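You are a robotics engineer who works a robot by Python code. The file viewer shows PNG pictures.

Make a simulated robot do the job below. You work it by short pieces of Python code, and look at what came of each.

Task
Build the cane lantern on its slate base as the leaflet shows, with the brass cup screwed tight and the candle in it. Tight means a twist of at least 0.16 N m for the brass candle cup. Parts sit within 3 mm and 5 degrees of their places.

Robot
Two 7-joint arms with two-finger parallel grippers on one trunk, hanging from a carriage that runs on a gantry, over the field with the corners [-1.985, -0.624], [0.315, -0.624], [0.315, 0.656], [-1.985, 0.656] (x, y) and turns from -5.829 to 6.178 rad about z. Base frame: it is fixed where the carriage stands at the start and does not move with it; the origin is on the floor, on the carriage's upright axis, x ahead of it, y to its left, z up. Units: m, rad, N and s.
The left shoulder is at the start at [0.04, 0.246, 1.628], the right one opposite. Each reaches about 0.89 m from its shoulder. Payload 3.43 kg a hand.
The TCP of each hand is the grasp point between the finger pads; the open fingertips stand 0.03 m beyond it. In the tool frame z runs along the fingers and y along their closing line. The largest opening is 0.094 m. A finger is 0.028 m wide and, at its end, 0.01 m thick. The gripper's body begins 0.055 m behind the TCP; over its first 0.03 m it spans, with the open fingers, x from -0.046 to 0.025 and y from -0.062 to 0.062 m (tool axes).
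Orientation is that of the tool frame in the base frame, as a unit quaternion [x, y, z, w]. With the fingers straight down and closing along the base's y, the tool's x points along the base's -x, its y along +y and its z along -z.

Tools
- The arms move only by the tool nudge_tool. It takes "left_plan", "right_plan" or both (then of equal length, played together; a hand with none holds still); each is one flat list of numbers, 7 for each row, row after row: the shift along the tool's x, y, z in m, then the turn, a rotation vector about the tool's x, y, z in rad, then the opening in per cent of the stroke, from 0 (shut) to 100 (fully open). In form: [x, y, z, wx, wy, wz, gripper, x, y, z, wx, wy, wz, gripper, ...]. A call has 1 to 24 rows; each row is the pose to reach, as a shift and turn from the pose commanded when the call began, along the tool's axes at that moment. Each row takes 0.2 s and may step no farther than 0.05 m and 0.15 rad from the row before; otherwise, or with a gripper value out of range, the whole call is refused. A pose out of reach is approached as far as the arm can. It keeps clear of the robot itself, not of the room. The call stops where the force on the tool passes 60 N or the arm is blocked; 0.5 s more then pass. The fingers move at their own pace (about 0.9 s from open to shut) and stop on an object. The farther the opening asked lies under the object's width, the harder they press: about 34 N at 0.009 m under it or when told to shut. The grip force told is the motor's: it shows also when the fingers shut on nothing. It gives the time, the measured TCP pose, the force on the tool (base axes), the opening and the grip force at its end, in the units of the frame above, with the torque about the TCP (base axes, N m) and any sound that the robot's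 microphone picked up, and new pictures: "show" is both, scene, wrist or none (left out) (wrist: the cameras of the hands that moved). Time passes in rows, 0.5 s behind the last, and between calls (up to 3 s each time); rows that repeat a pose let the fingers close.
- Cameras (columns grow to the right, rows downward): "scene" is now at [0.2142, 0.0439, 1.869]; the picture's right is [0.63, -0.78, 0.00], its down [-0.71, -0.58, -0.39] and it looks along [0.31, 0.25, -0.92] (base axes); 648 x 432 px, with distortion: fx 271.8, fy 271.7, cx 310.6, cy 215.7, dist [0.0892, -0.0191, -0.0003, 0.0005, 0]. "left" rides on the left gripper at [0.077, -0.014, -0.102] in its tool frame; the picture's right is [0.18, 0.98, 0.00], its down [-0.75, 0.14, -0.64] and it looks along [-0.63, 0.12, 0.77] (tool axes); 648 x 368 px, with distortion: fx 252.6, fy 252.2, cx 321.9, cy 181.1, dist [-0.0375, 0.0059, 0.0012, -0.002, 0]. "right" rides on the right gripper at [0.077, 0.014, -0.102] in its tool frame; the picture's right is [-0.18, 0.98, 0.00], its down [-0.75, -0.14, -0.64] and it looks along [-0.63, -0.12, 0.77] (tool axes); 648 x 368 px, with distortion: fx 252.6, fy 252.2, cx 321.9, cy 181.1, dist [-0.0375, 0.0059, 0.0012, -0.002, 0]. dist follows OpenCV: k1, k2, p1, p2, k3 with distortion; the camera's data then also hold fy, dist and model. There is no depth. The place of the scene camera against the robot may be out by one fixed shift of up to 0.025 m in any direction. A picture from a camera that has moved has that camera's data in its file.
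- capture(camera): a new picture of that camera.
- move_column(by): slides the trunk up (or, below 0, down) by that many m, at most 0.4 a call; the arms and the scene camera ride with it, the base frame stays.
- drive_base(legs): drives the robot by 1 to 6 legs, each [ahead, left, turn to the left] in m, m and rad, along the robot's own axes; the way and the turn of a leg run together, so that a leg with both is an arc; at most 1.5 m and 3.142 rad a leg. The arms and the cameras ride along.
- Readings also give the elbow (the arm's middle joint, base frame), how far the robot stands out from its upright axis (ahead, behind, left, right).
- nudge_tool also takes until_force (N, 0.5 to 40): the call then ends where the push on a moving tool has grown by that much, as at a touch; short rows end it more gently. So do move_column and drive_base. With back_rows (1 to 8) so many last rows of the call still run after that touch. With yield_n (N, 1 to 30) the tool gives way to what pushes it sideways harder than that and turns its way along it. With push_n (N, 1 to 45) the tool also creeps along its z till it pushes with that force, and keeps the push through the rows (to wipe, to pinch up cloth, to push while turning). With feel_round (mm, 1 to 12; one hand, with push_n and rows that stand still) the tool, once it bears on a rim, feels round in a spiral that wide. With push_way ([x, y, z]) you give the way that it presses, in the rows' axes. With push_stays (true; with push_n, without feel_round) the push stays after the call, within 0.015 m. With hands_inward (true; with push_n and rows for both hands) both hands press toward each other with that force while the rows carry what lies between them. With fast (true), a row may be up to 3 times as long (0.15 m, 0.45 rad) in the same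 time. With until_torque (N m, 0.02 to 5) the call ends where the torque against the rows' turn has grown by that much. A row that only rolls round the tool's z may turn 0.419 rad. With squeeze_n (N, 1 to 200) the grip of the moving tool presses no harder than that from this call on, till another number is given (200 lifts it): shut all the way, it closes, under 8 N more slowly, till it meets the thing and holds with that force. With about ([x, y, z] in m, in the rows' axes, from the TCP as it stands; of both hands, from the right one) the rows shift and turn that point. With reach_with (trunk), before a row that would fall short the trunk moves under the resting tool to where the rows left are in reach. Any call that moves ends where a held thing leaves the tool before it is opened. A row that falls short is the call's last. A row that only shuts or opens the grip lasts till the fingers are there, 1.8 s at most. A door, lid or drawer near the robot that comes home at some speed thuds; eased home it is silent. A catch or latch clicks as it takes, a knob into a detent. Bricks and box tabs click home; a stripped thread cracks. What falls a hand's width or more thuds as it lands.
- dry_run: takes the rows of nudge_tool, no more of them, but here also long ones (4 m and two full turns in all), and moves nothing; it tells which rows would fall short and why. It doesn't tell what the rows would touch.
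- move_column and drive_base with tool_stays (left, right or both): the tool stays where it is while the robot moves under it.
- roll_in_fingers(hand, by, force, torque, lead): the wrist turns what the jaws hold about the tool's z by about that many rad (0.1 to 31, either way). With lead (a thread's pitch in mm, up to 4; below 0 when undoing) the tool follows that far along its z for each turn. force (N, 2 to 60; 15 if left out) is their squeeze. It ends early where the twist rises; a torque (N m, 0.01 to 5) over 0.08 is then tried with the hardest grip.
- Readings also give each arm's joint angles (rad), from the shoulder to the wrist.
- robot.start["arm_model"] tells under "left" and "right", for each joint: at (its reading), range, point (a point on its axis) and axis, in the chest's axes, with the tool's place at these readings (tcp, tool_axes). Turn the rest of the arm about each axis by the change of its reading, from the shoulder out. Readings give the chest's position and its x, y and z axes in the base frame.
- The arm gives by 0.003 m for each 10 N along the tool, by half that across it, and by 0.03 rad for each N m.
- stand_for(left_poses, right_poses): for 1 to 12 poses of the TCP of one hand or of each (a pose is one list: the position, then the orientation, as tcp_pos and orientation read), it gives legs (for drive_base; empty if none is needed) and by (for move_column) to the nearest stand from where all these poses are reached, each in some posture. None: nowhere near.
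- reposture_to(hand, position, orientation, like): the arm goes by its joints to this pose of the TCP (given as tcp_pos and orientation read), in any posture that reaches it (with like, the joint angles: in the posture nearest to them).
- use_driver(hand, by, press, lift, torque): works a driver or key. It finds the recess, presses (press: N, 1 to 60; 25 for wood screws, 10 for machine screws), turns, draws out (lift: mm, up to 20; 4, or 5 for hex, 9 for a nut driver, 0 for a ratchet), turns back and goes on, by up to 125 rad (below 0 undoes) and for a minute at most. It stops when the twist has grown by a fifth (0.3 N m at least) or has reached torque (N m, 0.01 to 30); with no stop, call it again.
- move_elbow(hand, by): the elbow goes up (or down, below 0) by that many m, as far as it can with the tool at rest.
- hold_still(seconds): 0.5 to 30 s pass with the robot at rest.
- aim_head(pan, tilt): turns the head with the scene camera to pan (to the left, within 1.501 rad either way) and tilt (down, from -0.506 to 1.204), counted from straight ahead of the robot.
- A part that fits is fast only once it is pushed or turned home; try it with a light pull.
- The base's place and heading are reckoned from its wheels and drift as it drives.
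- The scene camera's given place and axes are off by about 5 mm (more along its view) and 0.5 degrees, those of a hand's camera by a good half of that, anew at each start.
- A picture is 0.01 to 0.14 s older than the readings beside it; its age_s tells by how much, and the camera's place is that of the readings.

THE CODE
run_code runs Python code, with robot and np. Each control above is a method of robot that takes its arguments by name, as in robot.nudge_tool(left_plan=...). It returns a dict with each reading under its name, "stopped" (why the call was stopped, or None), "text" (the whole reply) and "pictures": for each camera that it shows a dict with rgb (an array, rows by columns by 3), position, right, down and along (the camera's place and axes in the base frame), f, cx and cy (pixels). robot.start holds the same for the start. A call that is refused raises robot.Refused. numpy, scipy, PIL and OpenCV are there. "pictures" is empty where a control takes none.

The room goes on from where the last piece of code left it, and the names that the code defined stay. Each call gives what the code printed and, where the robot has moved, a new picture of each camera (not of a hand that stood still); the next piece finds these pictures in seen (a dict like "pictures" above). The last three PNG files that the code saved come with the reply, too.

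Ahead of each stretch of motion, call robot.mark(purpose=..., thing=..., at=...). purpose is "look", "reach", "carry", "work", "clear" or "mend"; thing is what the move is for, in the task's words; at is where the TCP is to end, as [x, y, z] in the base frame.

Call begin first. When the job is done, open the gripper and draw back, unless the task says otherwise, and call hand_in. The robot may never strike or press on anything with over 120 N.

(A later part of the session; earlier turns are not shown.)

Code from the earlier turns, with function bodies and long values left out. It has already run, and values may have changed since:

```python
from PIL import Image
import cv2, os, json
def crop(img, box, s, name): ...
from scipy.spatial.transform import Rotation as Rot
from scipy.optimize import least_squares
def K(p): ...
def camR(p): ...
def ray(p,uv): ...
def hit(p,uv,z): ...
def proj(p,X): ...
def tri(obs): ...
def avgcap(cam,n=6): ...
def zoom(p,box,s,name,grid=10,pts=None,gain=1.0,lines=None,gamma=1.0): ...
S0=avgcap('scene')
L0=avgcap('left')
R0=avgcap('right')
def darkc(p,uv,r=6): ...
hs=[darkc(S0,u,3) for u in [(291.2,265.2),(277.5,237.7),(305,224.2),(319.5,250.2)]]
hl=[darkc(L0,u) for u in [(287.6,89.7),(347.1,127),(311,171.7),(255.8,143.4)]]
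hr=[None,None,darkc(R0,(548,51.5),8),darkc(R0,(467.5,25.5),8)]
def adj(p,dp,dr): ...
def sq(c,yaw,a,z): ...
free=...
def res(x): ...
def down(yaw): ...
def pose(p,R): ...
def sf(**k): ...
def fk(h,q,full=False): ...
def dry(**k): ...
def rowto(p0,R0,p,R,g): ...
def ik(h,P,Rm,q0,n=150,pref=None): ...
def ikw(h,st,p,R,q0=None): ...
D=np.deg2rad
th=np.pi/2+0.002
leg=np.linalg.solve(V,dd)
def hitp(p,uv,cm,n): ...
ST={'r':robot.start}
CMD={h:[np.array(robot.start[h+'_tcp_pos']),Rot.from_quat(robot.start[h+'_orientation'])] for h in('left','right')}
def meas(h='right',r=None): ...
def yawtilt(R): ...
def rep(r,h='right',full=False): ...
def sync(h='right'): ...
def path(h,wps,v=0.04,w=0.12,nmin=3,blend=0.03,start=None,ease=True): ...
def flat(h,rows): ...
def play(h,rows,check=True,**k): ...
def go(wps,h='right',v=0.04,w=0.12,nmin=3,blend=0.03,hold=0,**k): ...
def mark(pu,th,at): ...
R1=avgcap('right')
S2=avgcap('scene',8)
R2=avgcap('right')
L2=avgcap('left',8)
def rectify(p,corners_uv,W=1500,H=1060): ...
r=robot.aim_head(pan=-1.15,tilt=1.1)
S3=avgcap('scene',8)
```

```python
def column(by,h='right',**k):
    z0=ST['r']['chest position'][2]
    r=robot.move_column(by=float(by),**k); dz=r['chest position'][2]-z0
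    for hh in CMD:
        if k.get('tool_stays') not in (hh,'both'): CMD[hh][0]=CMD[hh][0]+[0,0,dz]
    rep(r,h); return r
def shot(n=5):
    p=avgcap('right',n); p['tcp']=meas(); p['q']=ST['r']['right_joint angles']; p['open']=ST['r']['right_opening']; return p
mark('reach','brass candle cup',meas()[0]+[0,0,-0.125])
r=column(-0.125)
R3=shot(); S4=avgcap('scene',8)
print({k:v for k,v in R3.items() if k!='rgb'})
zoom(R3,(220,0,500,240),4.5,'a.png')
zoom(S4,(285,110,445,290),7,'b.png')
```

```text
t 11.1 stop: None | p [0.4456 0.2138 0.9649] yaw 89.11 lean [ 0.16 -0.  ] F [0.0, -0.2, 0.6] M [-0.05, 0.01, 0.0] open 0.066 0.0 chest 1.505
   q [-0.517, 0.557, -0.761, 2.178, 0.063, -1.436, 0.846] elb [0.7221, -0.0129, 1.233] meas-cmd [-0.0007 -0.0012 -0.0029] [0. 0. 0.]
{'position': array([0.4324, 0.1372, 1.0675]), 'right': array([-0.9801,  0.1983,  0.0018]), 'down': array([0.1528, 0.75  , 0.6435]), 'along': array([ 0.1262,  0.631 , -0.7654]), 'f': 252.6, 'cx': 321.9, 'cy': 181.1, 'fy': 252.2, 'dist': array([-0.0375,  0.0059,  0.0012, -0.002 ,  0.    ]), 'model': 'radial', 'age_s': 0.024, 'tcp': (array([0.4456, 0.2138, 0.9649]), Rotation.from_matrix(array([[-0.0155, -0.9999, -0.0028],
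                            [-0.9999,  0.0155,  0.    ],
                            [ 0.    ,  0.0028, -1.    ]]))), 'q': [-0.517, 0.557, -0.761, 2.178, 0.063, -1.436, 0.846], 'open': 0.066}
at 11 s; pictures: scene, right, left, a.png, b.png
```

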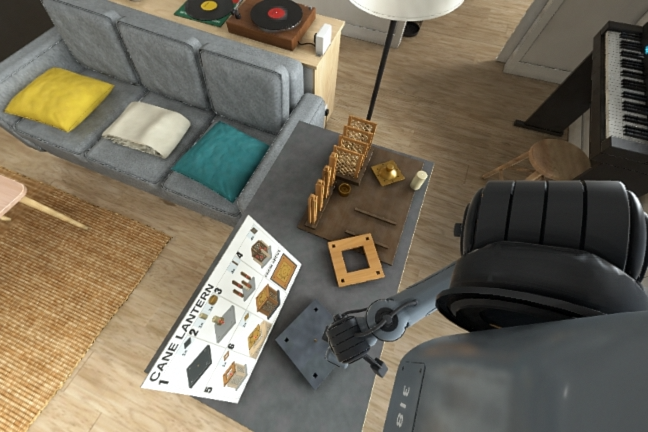

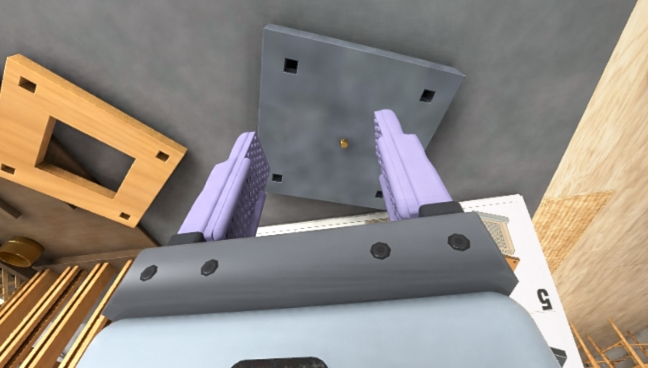

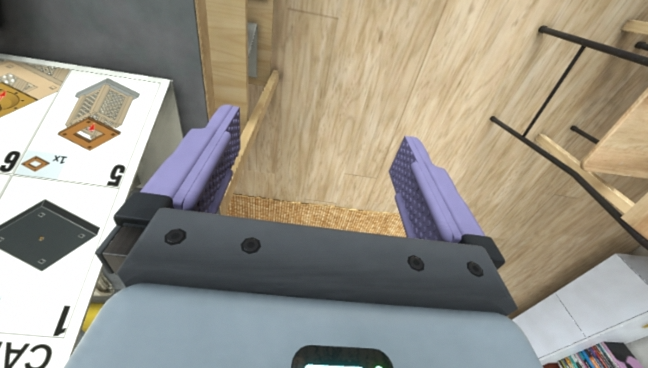

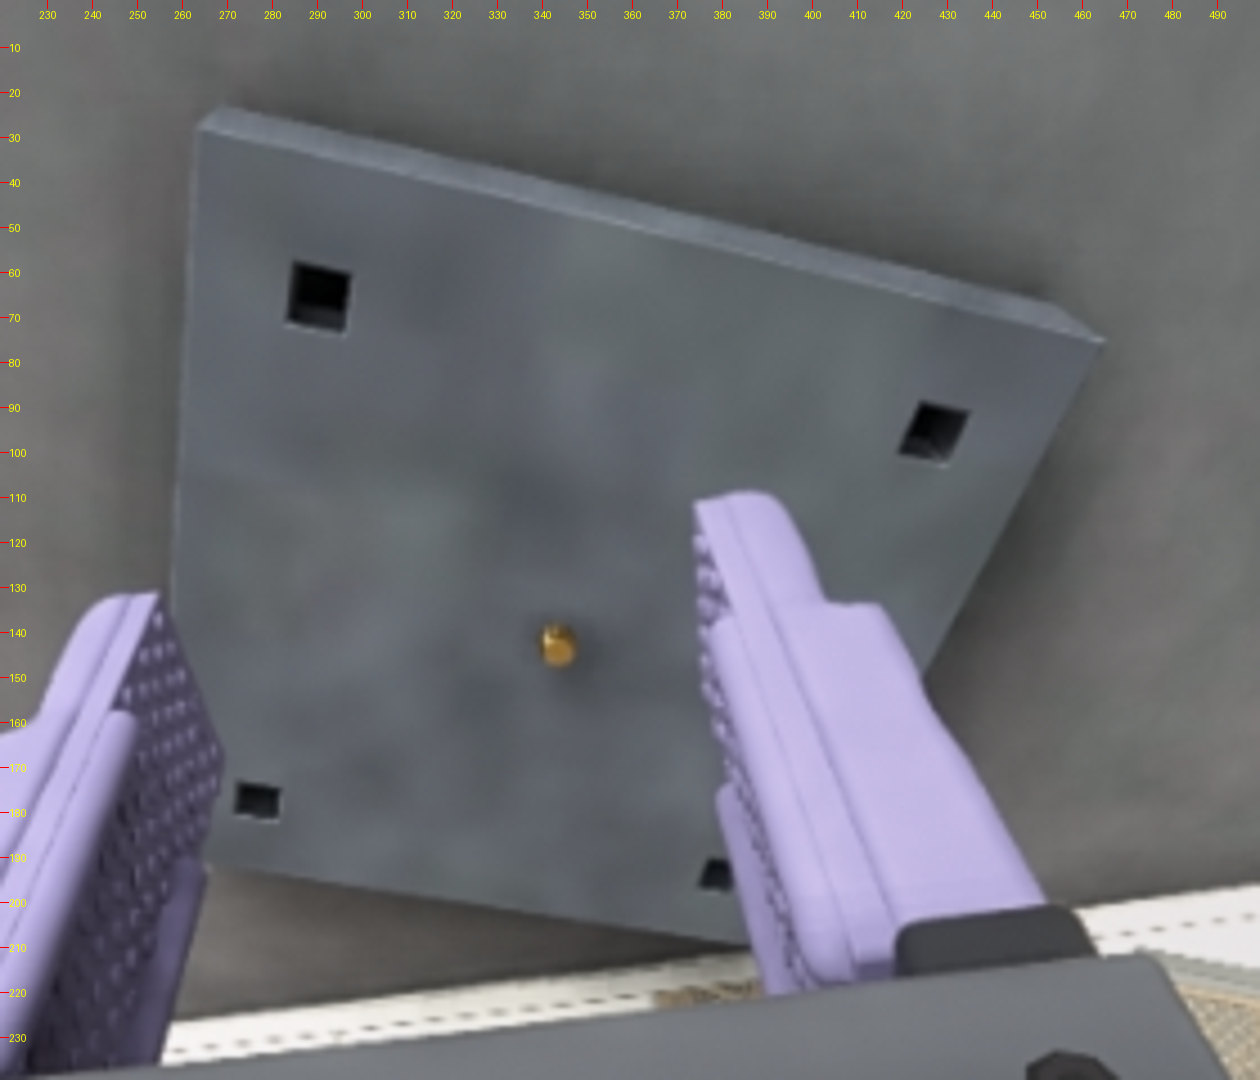

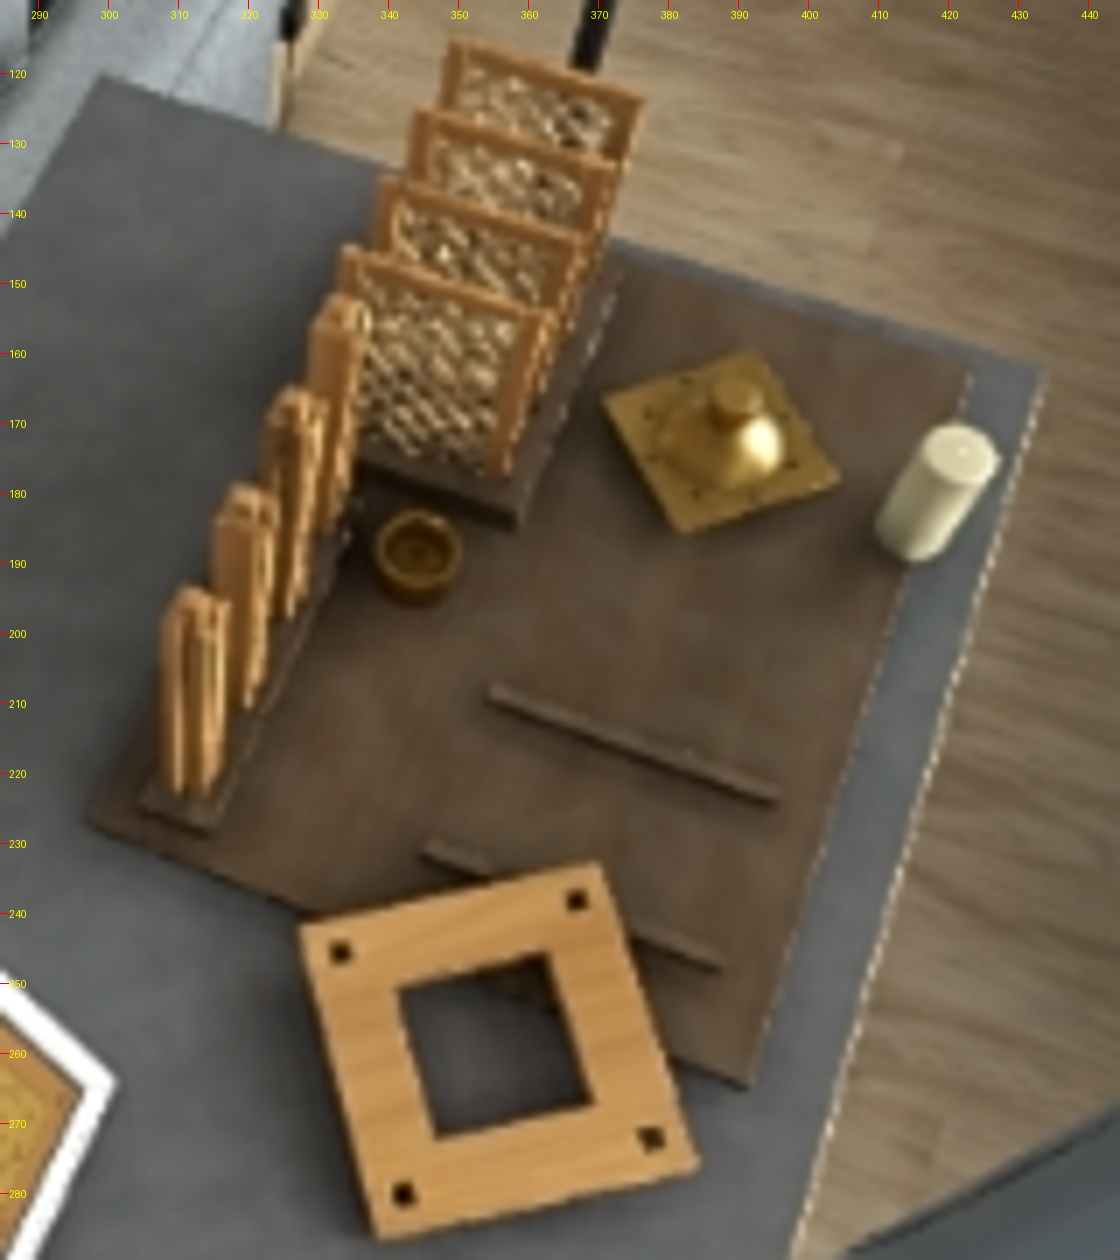

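```python
zoom(R2,(260,0,440,170),7,'a.png')
zoom(R3,(0,40,200,340),4.5,'b.png')
zoom(R2,(0,170,200,320),6.5,'c.png',gamma=0.8)
```

```text
at 11 s; pictures: a.png, b.png, c.png
```

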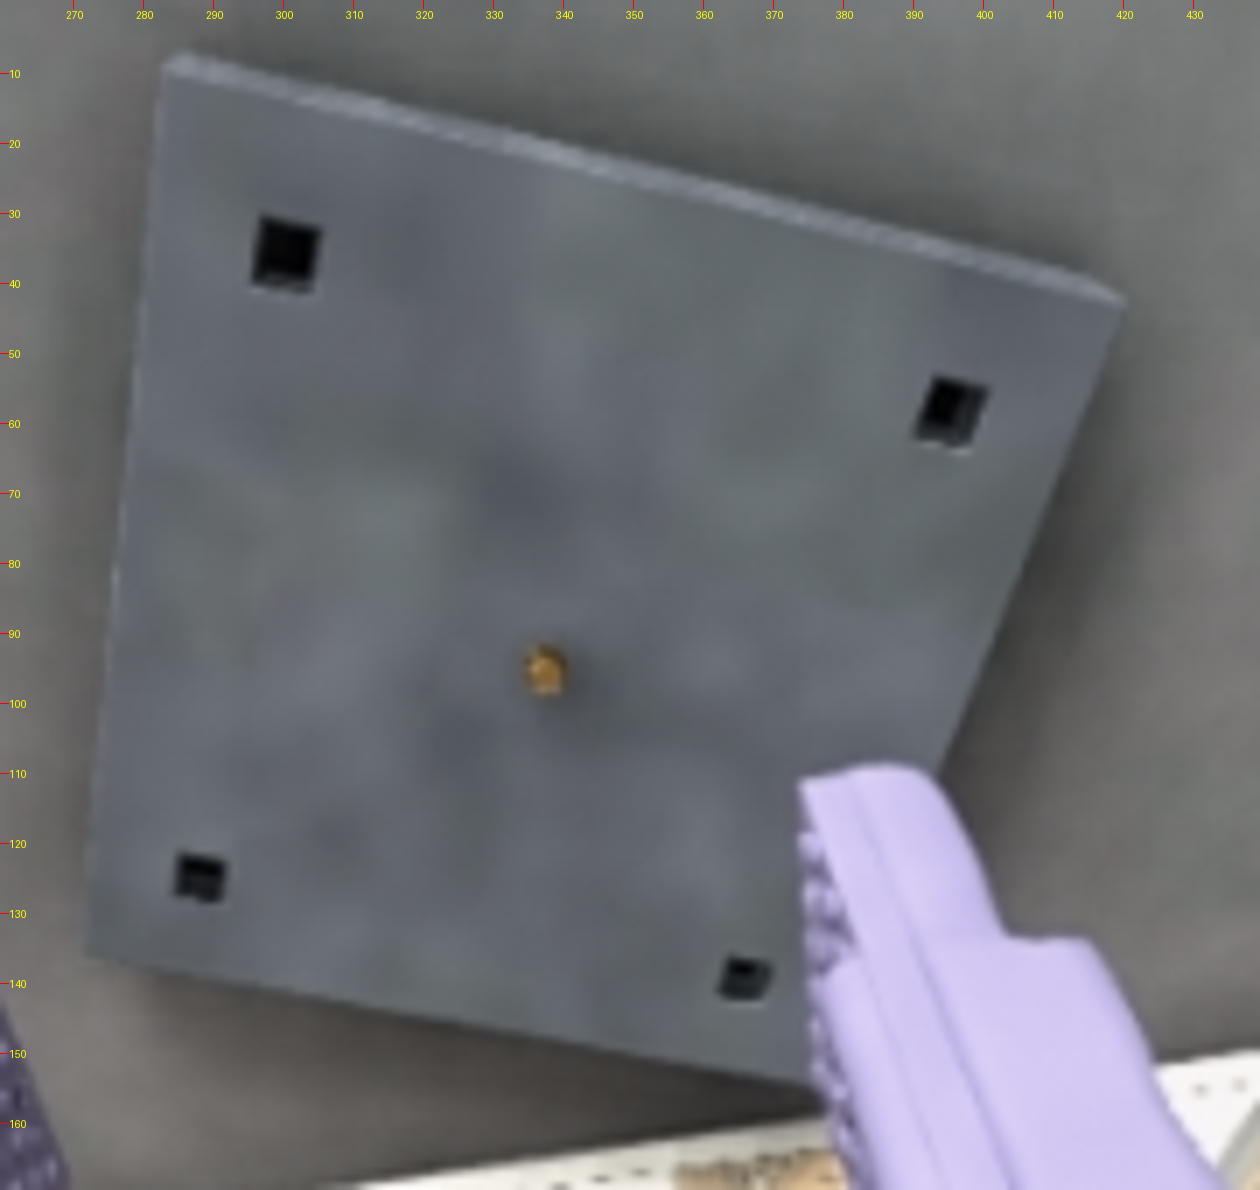

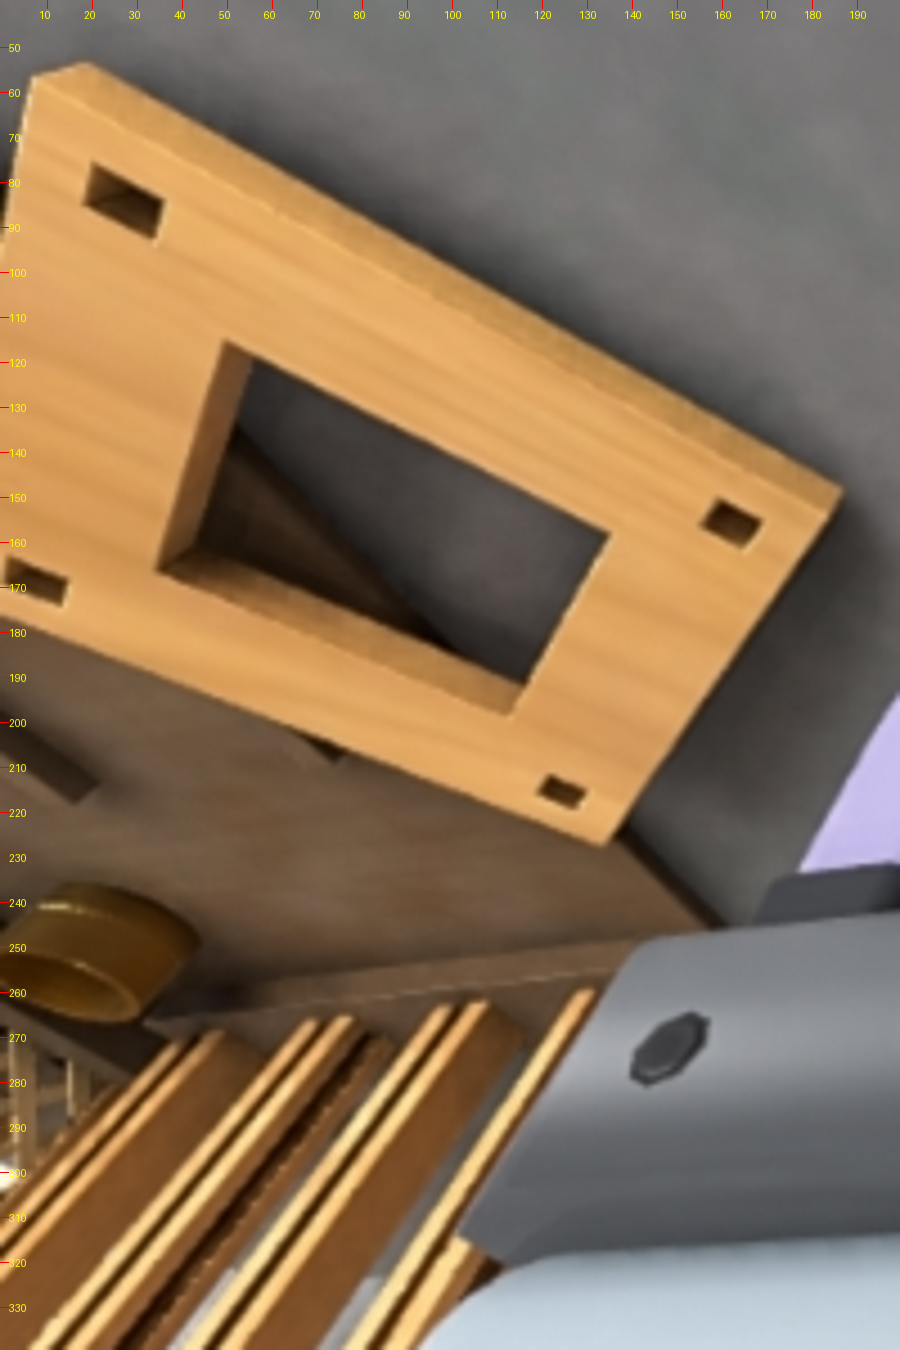

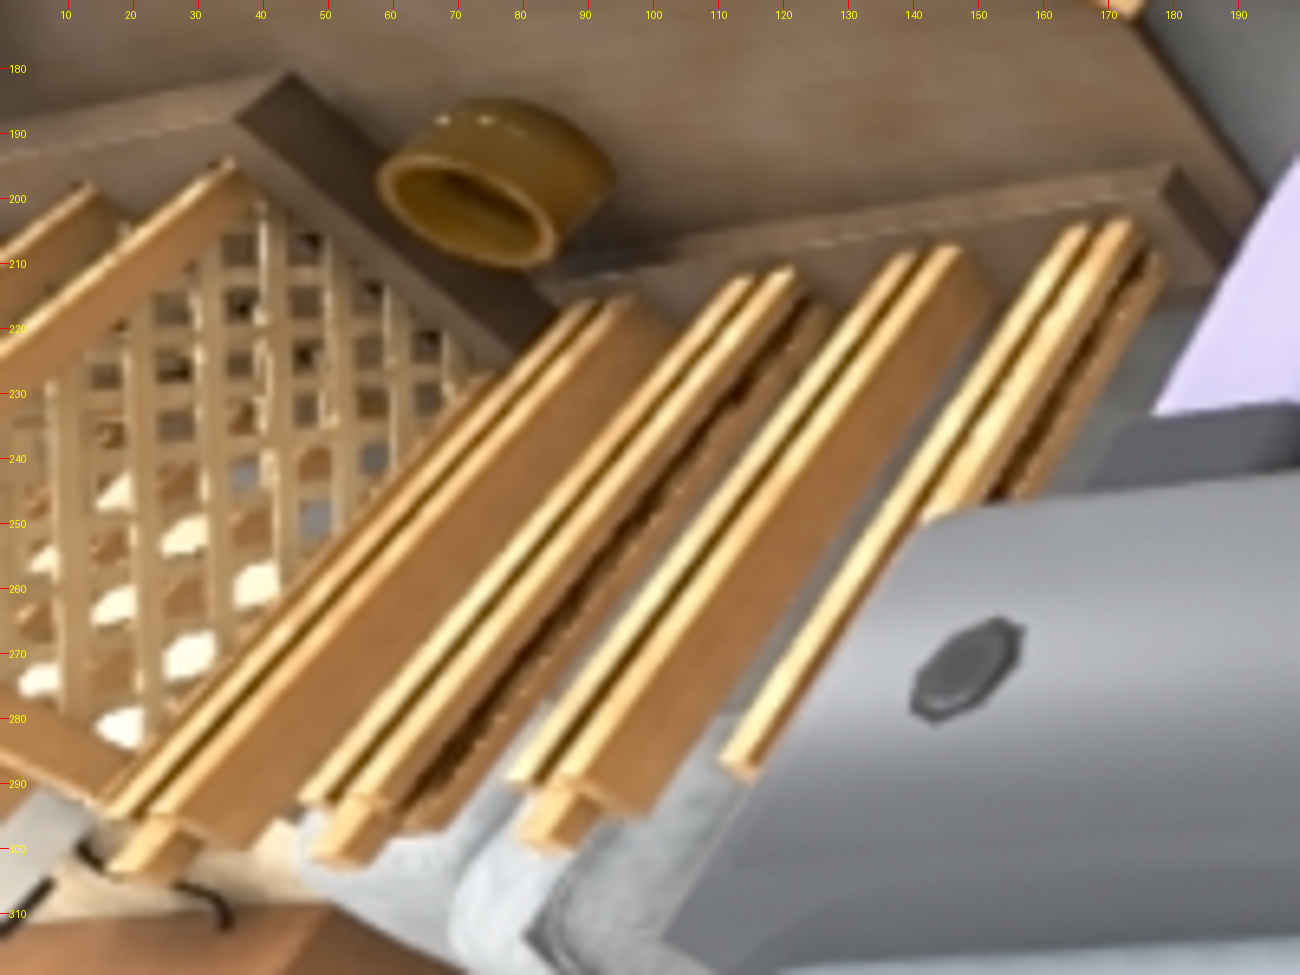

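```python
VIEWS={'S0':(S0,'S',0),'L0':(L0,'L',0),'R0':(R0,'R',0),'R1':(R1,'R',0),'R2':(R2,'R',1),'R3':(R3,'R',1),'S2':(S2,'S',1),'S3':(S3,'S',1),'S4':(S4,'S',1)}
OBS={} # name -> {view:(uv,sigma)}
def ob(n,v,uv,s=0.5): OBS.setdefault(n,{})[v]=(np.array(uv,float),s)
for i in range(4):
    ob('h%d'%i,'S0',hs[i],.25); ob('h%d'%i,'L0',hl[i],.25)
    if hr[i] is not None: ob('h%d'%i,'R0',hr[i],.3)
# h0: min x, h1: max y, h2: max x, h3: min y
for n,uv in zip(['h0','h1','h2','h3'],[(395.1,58.4),(365.8,139.2),(287.9,124.7),(300.3,35.8)]): ob(n,'R2',uv,.25)
for n,uv in zip(['h0','h2','h3'],[(426.8,95.7),(276.6,177.4),(290.3,65.6)]): ob(n,'R3',uv,.25)
for n,uv in zip(['h0','h1','h2'],[(314.5,373.3),(289.4,342.2),(315.6,314.6)]): ob(n,'S3',darkc(S3,uv,3),.25)
for n,uv in zip(['h0','h1','h2'],[(316,374),(287,340),(317,309)]): ob(n,'S4',darkc(S4,uv,4),.25)
# frame holes f0: min x, f1: max y, f2: max x, f3: min y
for n,a,b,c_,d in zip(['f0','f1','f2','f3'],[(332.3,210.8),(333,183.8),(362.2,184.5),(362.1,211.6)],[(342,280),(333,245.5),(366.7,238),(377.5,272)],[(202.2,108),(167.5,160.5),(86,117.4),(113.4,50)],[(162,155.6),(124.3,215.3),(7.5,168.4),(27,84)]):
    ob(n,'S0',darkc(S0,a,3),.25); ob(n,'S4',darkc(S4,b,3),.25); ob(n,'R2',c_,.4); ob(n,'R3',d,.5)
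ob('f0','L0',free[0]['L'],.3); ob('f0','R0',free[0]['R'],.3); ob('f1','R0',free[1]['R'],.3)
ob('cup','S0',(356.8,142.1)); ob('cup','S4',(344.1,188.3)); ob('cup','R2',(71.5,202.0)); ob('cup','R3',(14,257.5),1)
for n,a,b,c_,d in zip(['t2','t3','t4'],[(334,124.3),(343.3,114.8),(352.7,106.0)],[(319.5,180),(326.5,166),(333,152.7)],[(83.3,299),(51.5,301.5),(21,303.5)],[(624,293.5),(605,309),(588,322.5)]):
    ob(n,'S0',a,.7); ob(n,'S4',b,.7); ob(n,'R2',c_,.7); ob(n,'R0',d,.7)
ob('t1','S0',(324.5,134),.7); ob('t1','S4',(311.5,194.7),.7)
ob('pk1b','S0',(369.8,137),.7); ob('pk1b','S4',(356.3,177),.7); ob('pk1b','R2',(34.7,194.5),.7)
ob('pk1t+','S0',(355.8,100.3),.7); ob('pk1t+','S4',(333.7,144.8),.7); ob('pk1t+','R2',(15,294),2)
ob('pk1t-','S0',(376.5,113.3),.7); ob('pk1t-','S4',(363,154.7),.7)
ob('pk4t+','S0',(377.5,78.8),.7); ob('pk4t+','S4',(349,115.6),.7); ob('pk4t-','S0',(397.7,89.6),.7); ob('pk4t-','S4',(376.3,124),.7)
ob('candle','S0',(425.5,144)); ob('candle','S4',(421.7,174.6))
ob('knob','S0',(401.5,133.3)); ob('knob','S4',(389.4,166.3))
ob('trayc','S0',(375.2,210)); ob('trayc','S4',(391.3,264.7)); ob('trayc','R2',(69,26.5),1)
def camfix(v,x):
    p,c,g=VIEWS[v]; o={'S':0,'L':6,'R':12}[c]
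    q=adj(p,camR(p)@x[o:o+3],x[o+3:o+6])
    if c=='S': q['position']=q['position']+Rot.from_euler('z',0 if g==0 else 1.555).apply(x[18:21])
    if g==0:
        Rz=Rot.from_euler('z',x[23]); q['position']=Rz.apply(q['position'])+[x[21],x[22],0]
        for k in('right','down','along'): q[k]=Rz.apply(q[k])
    return q
def BA():
    names=[n for n in OBS if len(OBS[n])>1]
    X0=np.concatenate([tri([(VIEWS[v][0],uv) for v,(uv,s) in OBS[n].items()])[0] for n in names])
    pri=np.array([.004]*3+[.006]*3+[.002]*3+[.004]*3+[.002]*3+[.004]*3+[.012]*3+[.01,.01,.02])
    def res(x):
        r=[x[:24]/pri]; X=dict(zip(names,x[24:].reshape(-1,3)))
        for v in VIEWS:
            ns=[n for n in names if v in OBS[n]]
            if ns: r.append(((proj(camfix(v,x),[X[n] for n in ns])-np.array([OBS[n][v][0] for n in ns]))/np.array([OBS[n][v][1] for n in ns])[:,None]).ravel())
        H=np.array([X['h%d'%i] for i in range(4)]); r.append((H[:,2]-H[:,2].mean())/.0003)
        for H in (H,np.array([X['f%d'%i] for i in range(4)])):
            L=np.linalg.norm(H-np.roll(H,1,0),axis=1); r.append((L-L.mean())/.0002); r.append([(np.linalg.norm(H[0]-H[2])-np.linalg.norm(H[1]-H[3]))/.0002])
        return np.concatenate(r)
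    s=least_squares(res,np.r_[np.zeros(24),X0],loss='soft_l1',f_scale=2,x_scale=0.003)
    return s.x,dict(zip(names,s.x[24:].reshape(-1,3))),s
xb,PT,s=BA(); print(s.cost,len(s.fun)); print(xb[:24].reshape(-1,3))
for n in PT: print(n,PT[n],{v:np.round(proj(camfix(v,xb),PT[n])[0]-OBS[n][v][0],1).tolist() for v in OBS[n]})
print(np.linalg.norm(PT['h0']-PT['h1']),np.linalg.norm(PT['f0']-PT['f1']))
```

```text
31.2640547915871 196
[[ 0.0035  0.      0.0001]
 [-0.0016  0.0042  0.0032]
 [-0.0002  0.0017 -0.0012]
 [-0.0034  0.0013 -0.0013]
 [ 0.0005 -0.002   0.0009]
 [-0.0046 -0.003  -0.0029]
 [-0.0001 -0.0043 -0.0014]
 [ 0.002   0.0036 -0.0034]]
h0 [0.3572 0.2395 0.8453] {'S0': [0.1, -0.1], 'L0': [-0.2, -0.1], 'R2': [0.2, -0.1], 'R3': [-0.2, 0.2], 'S3': [0.1, 0.0], 'S4': [-0.0, 0.1]}
h1 [0.4057 0.3521 0.8452] {'S0': [0.0, 0.1], 'L0': [0.2, 0.1], 'R2': [0.0, 0.0], 'S3': [0.1, 0.1], 'S4': [-0.1, -0.1]}
h2 [0.5184 0.3036 0.8453] {'S0': [0.0, -0.1], 'L0': [-0.1, 0.0], 'R0': [0.1, -0.0], 'R2': [0.3, 0.1], 'R3': [-0.2, -0.3], 'S3': [-0.0, 0.1], 'S4': [0.0, -0.0]}
h3 [0.4699 0.1909 0.8453] {'S0': [0.2, 0.1], 'L0': [0.1, -0.0], 'R0': [0.1, 0.2], 'R2': [0.1, 0.1], 'R3': [0.0, -0.2]}
f0 [0.6399 0.2564 0.8338] {'S0': [-0.1, -0.1], 'S4': [0.1, -0.0], 'R2': [0.1, 0.4], 'R3': [-0.5, -0.3], 'L0': [0.1, 0.0], 'R0': [-0.1, -0.1]}
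f1 [0.7395 0.3275 0.8435] {'S0': [0.0, -0.1], 'S4': [-0.0, -0.2], 'R2': [0.2, 0.3], 'R3': [-0.3, -0.1], 'R0': [-0.0, -0.3]}
f2 [0.8104 0.2275 0.8492] {'S0': [-0.2, 1.2], 'S4': [-0.2, -0.1], 'R2': [0.2, 0.4], 'R3': [-0.5, -0.4]}
f3 [0.7108 0.1563 0.8395] {'S0': [-0.1, 0.0], 'S4': [0.0, 0.1], 'R2': [0.2, 0.2], 'R3': [-0.2, -0.4]}
cup [0.9749 0.3714 0.8533] {'S0': [-0.0, -0.1], 'S4': [0.2, -0.2], 'R2': [0.5, -0.0], 'R3': [-1.3, -0.1]}
t2 [0.8634 0.4346 1.0225] {'S0': [-0.0, -0.2], 'S4': [0.3, 0.0], 'R2': [0.0, 0.1], 'R0': [0.0, -0.2]}
t3 [0.9223 0.4339 1.0232] {'S0': [-0.2, -0.1], 'S4': [0.3, 0.2], 'R2': [0.3, 0.5], 'R0': [-0.5, 0.1]}
t4 [0.9817 0.4326 1.0234] {'S0': [-0.5, -0.4], 'S4': [0.6, 0.4], 'R2': [0.2, 1.0], 'R0': [-0.7, -0.3]}
t1 [0.8091 0.4401 1.0116] {'S0': [-0.3, 0.1], 'S4': [0.2, -0.2]}
pk1b [1.0456 0.3446 0.8451] {'S0': [0.3, -0.8], 'S4': [0.1, 0.6], 'R2': [0.1, 0.0]}
pk1t+ [1.0391 0.449  0.9966] {'S0': [0.2, -0.1], 'S4': [0.8, -0.0], 'R2': [3.1, 1.5]}
pk1t- [1.0303 0.3416 1.0016] {'S0': [0.3, -0.2], 'S4': [-0.2, 0.3]}
pk4t+ [1.2087 0.4524 0.9807] {'S0': [-0.1, 0.1], 'S4': [0.1, -0.2]}
pk4t- [1.1814 0.3409 1.0052] {'S0': [-0.2, 0.2], 'S4': [0.1, -0.2]}
candle [1.1138 0.1204 0.8966] {'S0': [0.1, -0.1], 'S4': [-0.1, 0.1]}
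knob [1.1449 0.2397 0.849 ] {'S0': [0.2, -0.2], 'S4': [-0.1, 0.2]}
trayc [0.7585 0.1197 0.826 ] {'S0': [0.3, -0.1], 'S4': [-0.3, 0.2], 'R2': [-0.1, -0.0]}
0.1226696031841957 0.12277205868288119
at 11 s; pictures: none, as the robot has not moved
```

```python
def lean(yaw,t): return Rot.from_euler('z',yaw)*Rot.from_euler('y',-t)*Rot.from_quat([0,1,0,0])
sync()
Cc=np.array([0.975,0.371]); psi=D(55); tl=D(35); f_=np.array([np.cos(psi),np.sin(psi),0])
Rg=lean(psi,tl); pg=np.r_[Cc,0.863]-0.011*f_
pre=pg-0.10*Rg.apply([0,0,1]); print(pg,pre)
mark('reach','brass candle cup',pg)
r=go([(pre,Rg,62)])
R4=shot()
zoom(R4,(170,0,480,240),4,'a.png',gamma=0.75)
```

```text
[0.9687 0.362  0.863 ] [0.9358 0.315  0.9449]
t 14.7 stop: None | p [0.937  0.3144 0.9449] yaw 54.69 lean [-18.83 -27.07] F [0.5, 0.5, -0.1] M [0.0, 0.01, 0.02] open 0.0581 0.1 chest 1.5034
   q [-0.778, 0.581, 0.442, 1.639, -0.307, -0.457, 1.042] elb [0.7572, -0.0612, 1.2873] meas-cmd [ 0.0012 -0.0006 -0.    ] [ 0.28  0.15 -0.22]
   > right joints allow a turn about the tool's z of: [5.934, -4.887]
at 15 s; pictures: scene, right, a.png
```

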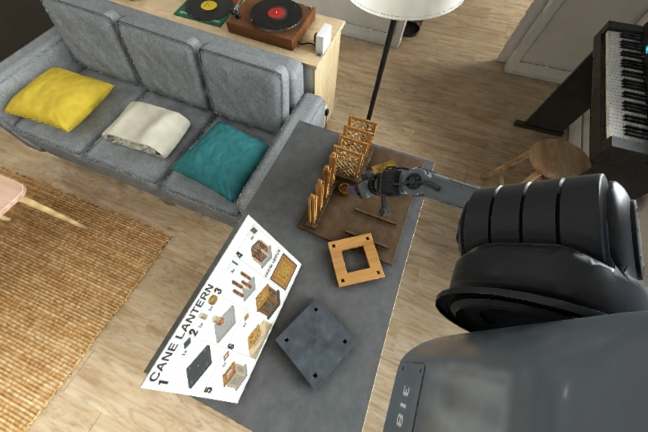

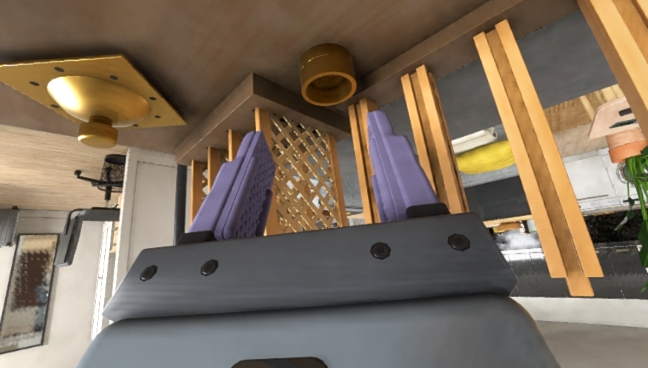

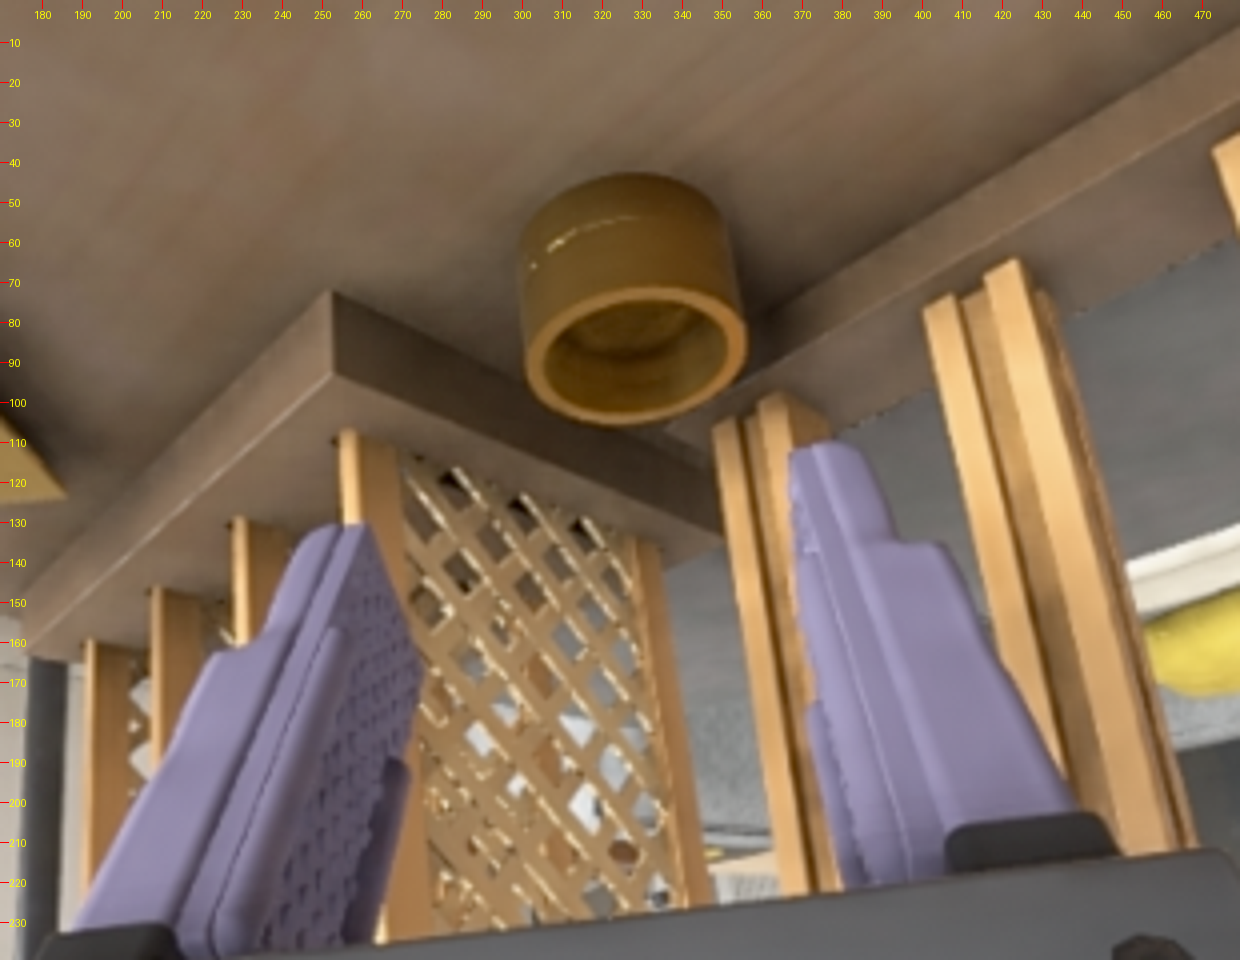

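```python
S5=avgcap('scene',8)
zoom(R4,(450,0,648,320),4,'a.png')
zoom(R4,(0,30,220,180),5.5,'b.png')
zoom(S5,(290,110,480,240),6.5,'c.png')
VIEWS['R4']=(R4,'R',1)
ob('cup','R4',(328.5,88.0),.5); ob('pk1b','R4',(256.5,106.8),.7)
ob('rkT','R4',(252.3,92.8)); ob('rkT','R2',(36,187.5)); ob('rkB','R4',(252.3,72.3)); ob('rkB','R2',(44.3,180.5)); ob('rkB','S4',(358.3,184.5),.7)
ob('p3a','R4',(400.3,76.3)); ob('p3a','R2',(112.3,212.3),.7); ob('p3a','R3',(67,266),.7); ob('p3b','R4',(423.3,64)); ob('p3b','R2',(121.5,210.5),.7); ob('p3b','R3',(78.3,265),.7); ob('p3b','R0',(537.5,226.7),.7)
ob('p4b','R4',(364.3,97.5)); ob('p4b','R2',(97.3,214.7),.7); ob('p4b','R3',(49,268.5),.7); ob('p4b','R0',(528.3,242.7),.7)
ob('knob','R4',(96,139),1)
xb,PT,s=BA(); print(s.cost,len(s.fun)); print(xb[:24].reshape(-1,3))
for n in PT: print(n,PT[n],{v:np.round(proj(camfix(v,xb),PT[n])[0]-OBS[n][v][0],1).tolist() for v in OBS[n]})
```

```text
39.758035594960134 234
[[ 0.0035 -0.0003  0.0005]
 [-0.0022  0.0035  0.001 ]
 [-0.0003  0.0021  0.    ]
 [-0.0037  0.0019 -0.0026]
 [ 0.0011 -0.0009  0.0029]
 [-0.0045 -0.0008 -0.0058]
 [ 0.0022 -0.0036 -0.0038]
 [ 0.0004  0.0049 -0.0023]]
h0 [0.3567 0.2413 0.8446] {'S0': [0.1, -0.0], 'L0': [-0.2, -0.0], 'R2': [0.2, -0.1], 'R3': [-0.2, 0.2], 'S3': [0.1, 0.0], 'S4': [0.0, 0.1]}
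h1 [0.4048 0.354  0.8446] {'S0': [-0.0, 0.1], 'L0': [0.1, 0.0], 'R2': [0.0, 0.0], 'S3': [0.0, 0.1], 'S4': [-0.1, -0.1]}
h2 [0.5176 0.3059 0.8447] {'S0': [0.0, -0.1], 'L0': [-0.1, 0.0], 'R0': [0.1, 0.0], 'R2': [0.3, 0.1], 'R3': [-0.2, -0.3], 'S3': [-0.0, 0.0], 'S4': [-0.0, -0.1]}
h3 [0.4695 0.1931 0.8447] {'S0': [0.2, 0.1], 'L0': [0.1, 0.0], 'R0': [0.2, 0.1], 'R2': [0.1, 0.1], 'R3': [-0.0, -0.2]}
f0 [0.6386 0.2589 0.8338] {'S0': [-0.1, -0.1], 'S4': [0.1, -0.0], 'R2': [0.2, 0.3], 'R3': [-0.5, -0.3], 'L0': [0.1, 0.0], 'R0': [-0.1, -0.1]}
f1 [0.7376 0.3301 0.8436] {'S0': [0.0, -0.1], 'S4': [-0.1, -0.2], 'R2': [0.3, 0.2], 'R3': [-0.4, -0.0], 'R0': [-0.0, -0.2]}
f2 [0.8087 0.2306 0.8492] {'S0': [-0.2, 1.2], 'S4': [-0.3, -0.2], 'R2': [0.3, 0.3], 'R3': [-0.7, -0.4]}
f3 [0.7096 0.1594 0.8395] {'S0': [-0.1, 0.0], 'S4': [0.0, 0.0], 'R2': [0.3, 0.2], 'R3': [-0.3, -0.4]}
cup [0.9716 0.3742 0.8533] {'S0': [-0.0, 0.0], 'S4': [0.1, -0.1], 'R2': [0.7, -0.3], 'R3': [-1.4, -0.2], 'R4': [0.0, 0.2]}
t2 [0.8604 0.4372 1.0223] {'S0': [0.0, -0.2], 'S4': [0.3, 0.0], 'R2': [0.1, 0.1], 'R0': [-0.0, -0.0]}
t3 [0.919  0.4366 1.023 ] {'S0': [-0.2, -0.1], 'S4': [0.2, 0.2], 'R2': [0.4, 0.5], 'R0': [-0.5, 0.2]}
t4 [0.9781 0.4355 1.0232] {'S0': [-0.5, -0.4], 'S4': [0.5, 0.4], 'R2': [0.3, 1.0], 'R0': [-0.8, -0.1]}
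t1 [0.8063 0.4424 1.0117] {'S0': [-0.2, 0.1], 'S4': [0.2, -0.1]}
pk1b [1.0401 0.3475 0.8469] {'S0': [0.2, -0.6], 'S4': [0.0, 0.8], 'R2': [0.2, 0.1], 'R4': [-0.1, 0.1]}
pk1t+ [1.0353 0.4519 0.9967] {'S0': [0.3, -0.1], 'S4': [0.7, -0.0], 'R2': [3.0, 1.5]}
pk1t- [1.0259 0.3446 1.0029] {'S0': [0.3, -0.2], 'S4': [-0.2, 0.3]}
pk4t+ [1.2016 0.4548 0.9832] {'S0': [-0.1, 0.1], 'S4': [0.1, -0.1]}
pk4t- [1.1753 0.3442 1.0071] {'S0': [-0.2, 0.2], 'S4': [0.1, -0.2]}
candle [1.1094 0.1248 0.8986] {'S0': [0.1, -0.1], 'S4': [-0.1, 0.1]}
knob [1.1187 0.2407 0.8764] {'S0': [-0.0, -0.7], 'S4': [0.7, 0.6], 'R4': [0.3, -0.1]}
trayc [0.7567 0.123  0.8271] {'S0': [0.2, -0.1], 'S4': [-0.2, 0.2], 'R2': [-0.1, -0.0]}
rkT [1.0271 0.3352 0.8436] {'R4': [-0.0, -0.1], 'R2': [-0.0, 0.3]}
rkB [1.0222 0.3326 0.8262] {'R4': [-0.1, 0.1], 'R2': [0.0, 0.0], 'S4': [-0.7, 0.9]}
p3a [0.9281 0.4246 0.8428] {'R4': [-0.0, 0.0], 'R2': [0.5, -0.1], 'R3': [-0.3, -0.0]}
p3b [0.907  0.4259 0.8423] {'R4': [-0.0, -0.0], 'R2': [0.6, 0.6], 'R3': [-0.6, -0.0], 'R0': [-0.2, -0.6]}
p4b [0.9688 0.4266 0.8423] {'R4': [-0.0, -0.1], 'R2': [-0.0, 0.5], 'R3': [-0.2, -0.0], 'R0': [0.1, -0.5]}
at 15 s; pictures: a.png, b.png, c.png
```

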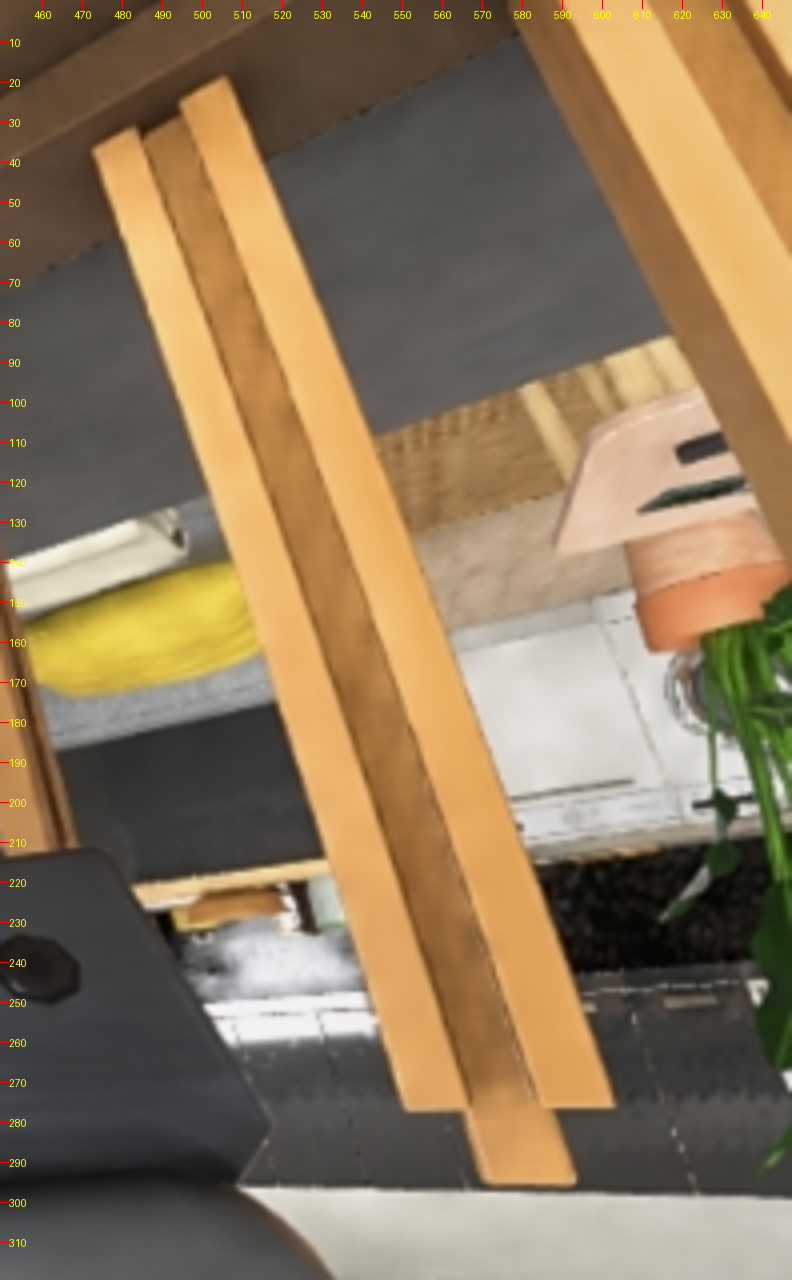

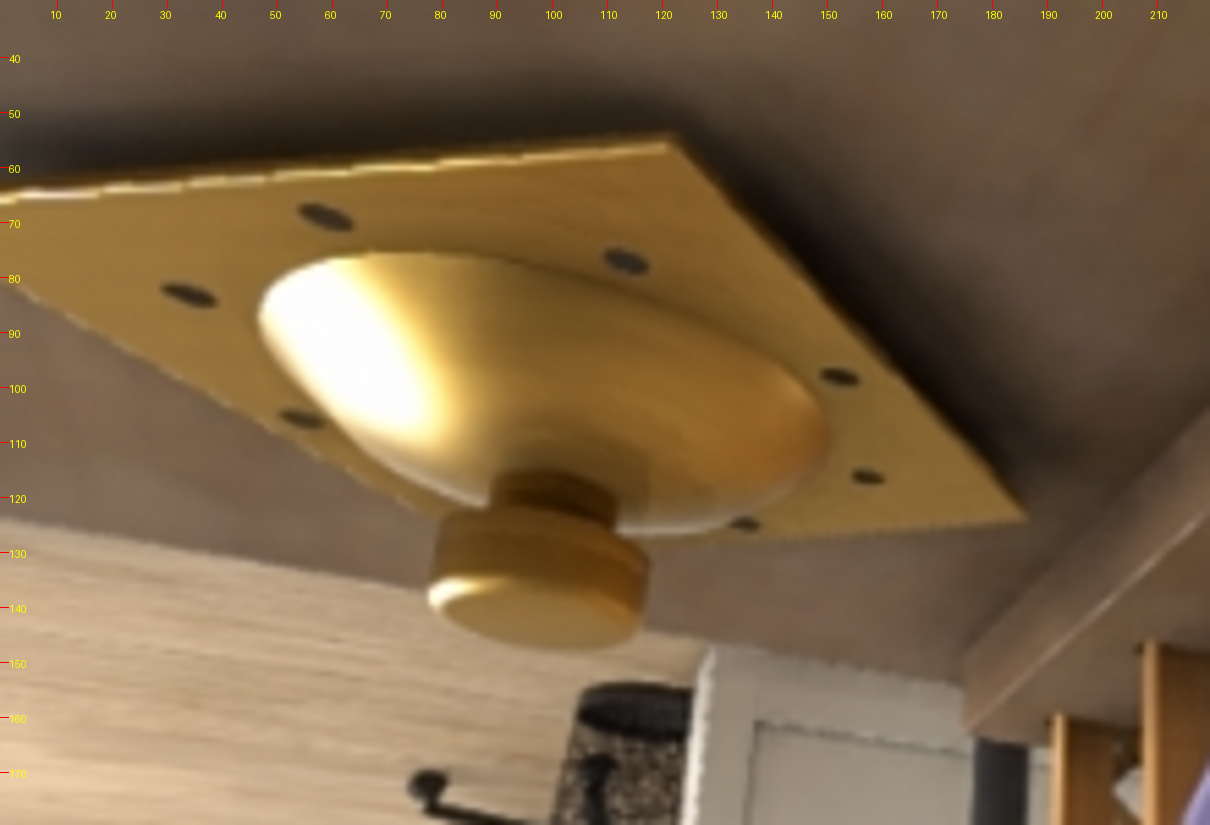

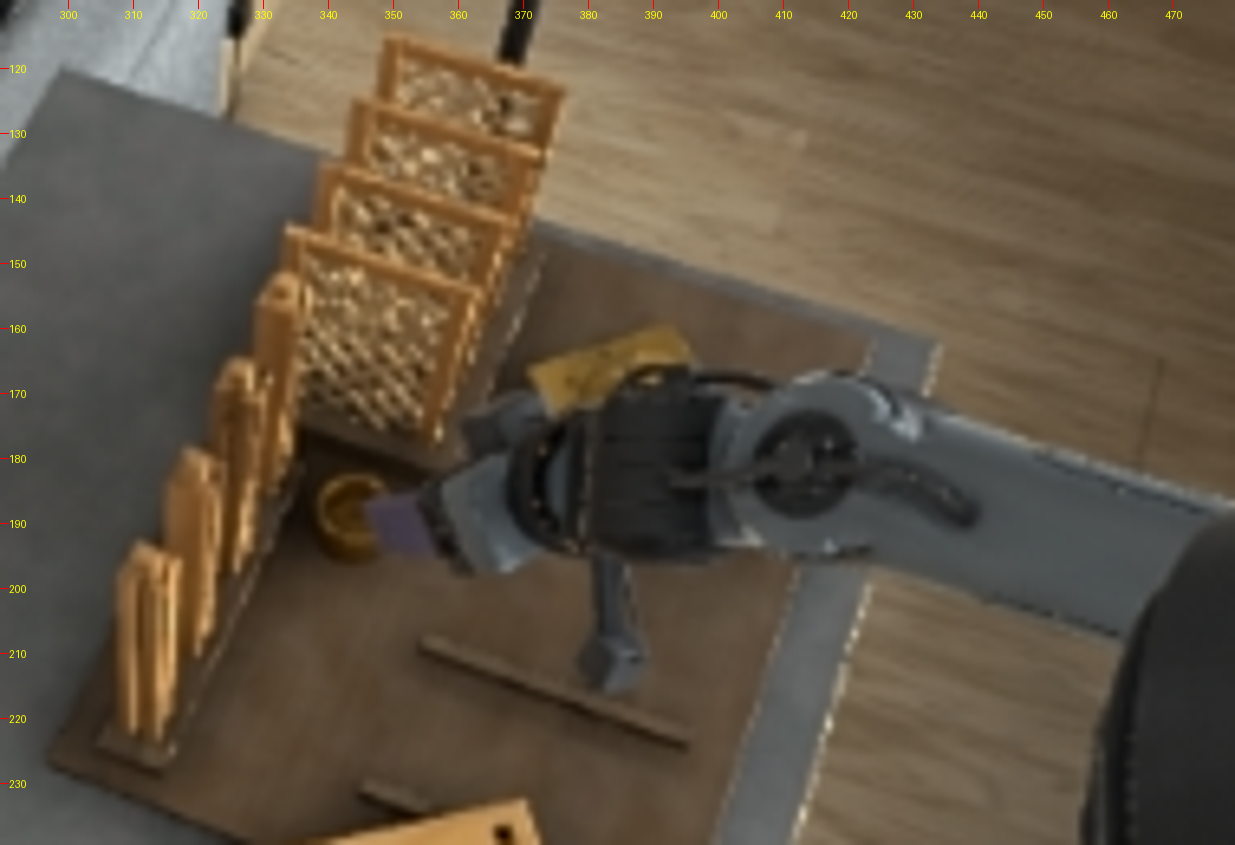

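```python
Cc=PT['cup'][:2].copy()
pg=np.r_[Cc,0.8635]-0.011*f_
off=meas()[0]-CMD['right'][0]
mark('reach','brass candle cup',pg)
r=go([(pg-0.5*off,Rg,62)],v=0.012,until_force=6)
R5=shot(); zoom(R5,(200,20,460,240),4.5,'a.png',gamma=0.7)
```

```text
t 19.1 stop: None | p [0.9651 0.3661 0.8641] yaw 54.69 lean [-18.83 -27.07] F [-0.1, 0.7, 0.2] M [0.01, 0.02, -0.01] open 0.0578 0.2 chest 1.5024
   q [-0.428, 0.613, 0.234, 1.196, -0.244, -0.321, 0.927] elb [0.7608, 0.0285, 1.2412] meas-cmd [0.0005 0.0006 0.0006] [ 0.28  0.15 -0.22]
   > right joints allow a turn about the tool's z of: [5.411, -5.061]
at 19 s; pictures: scene, right, a.png
```

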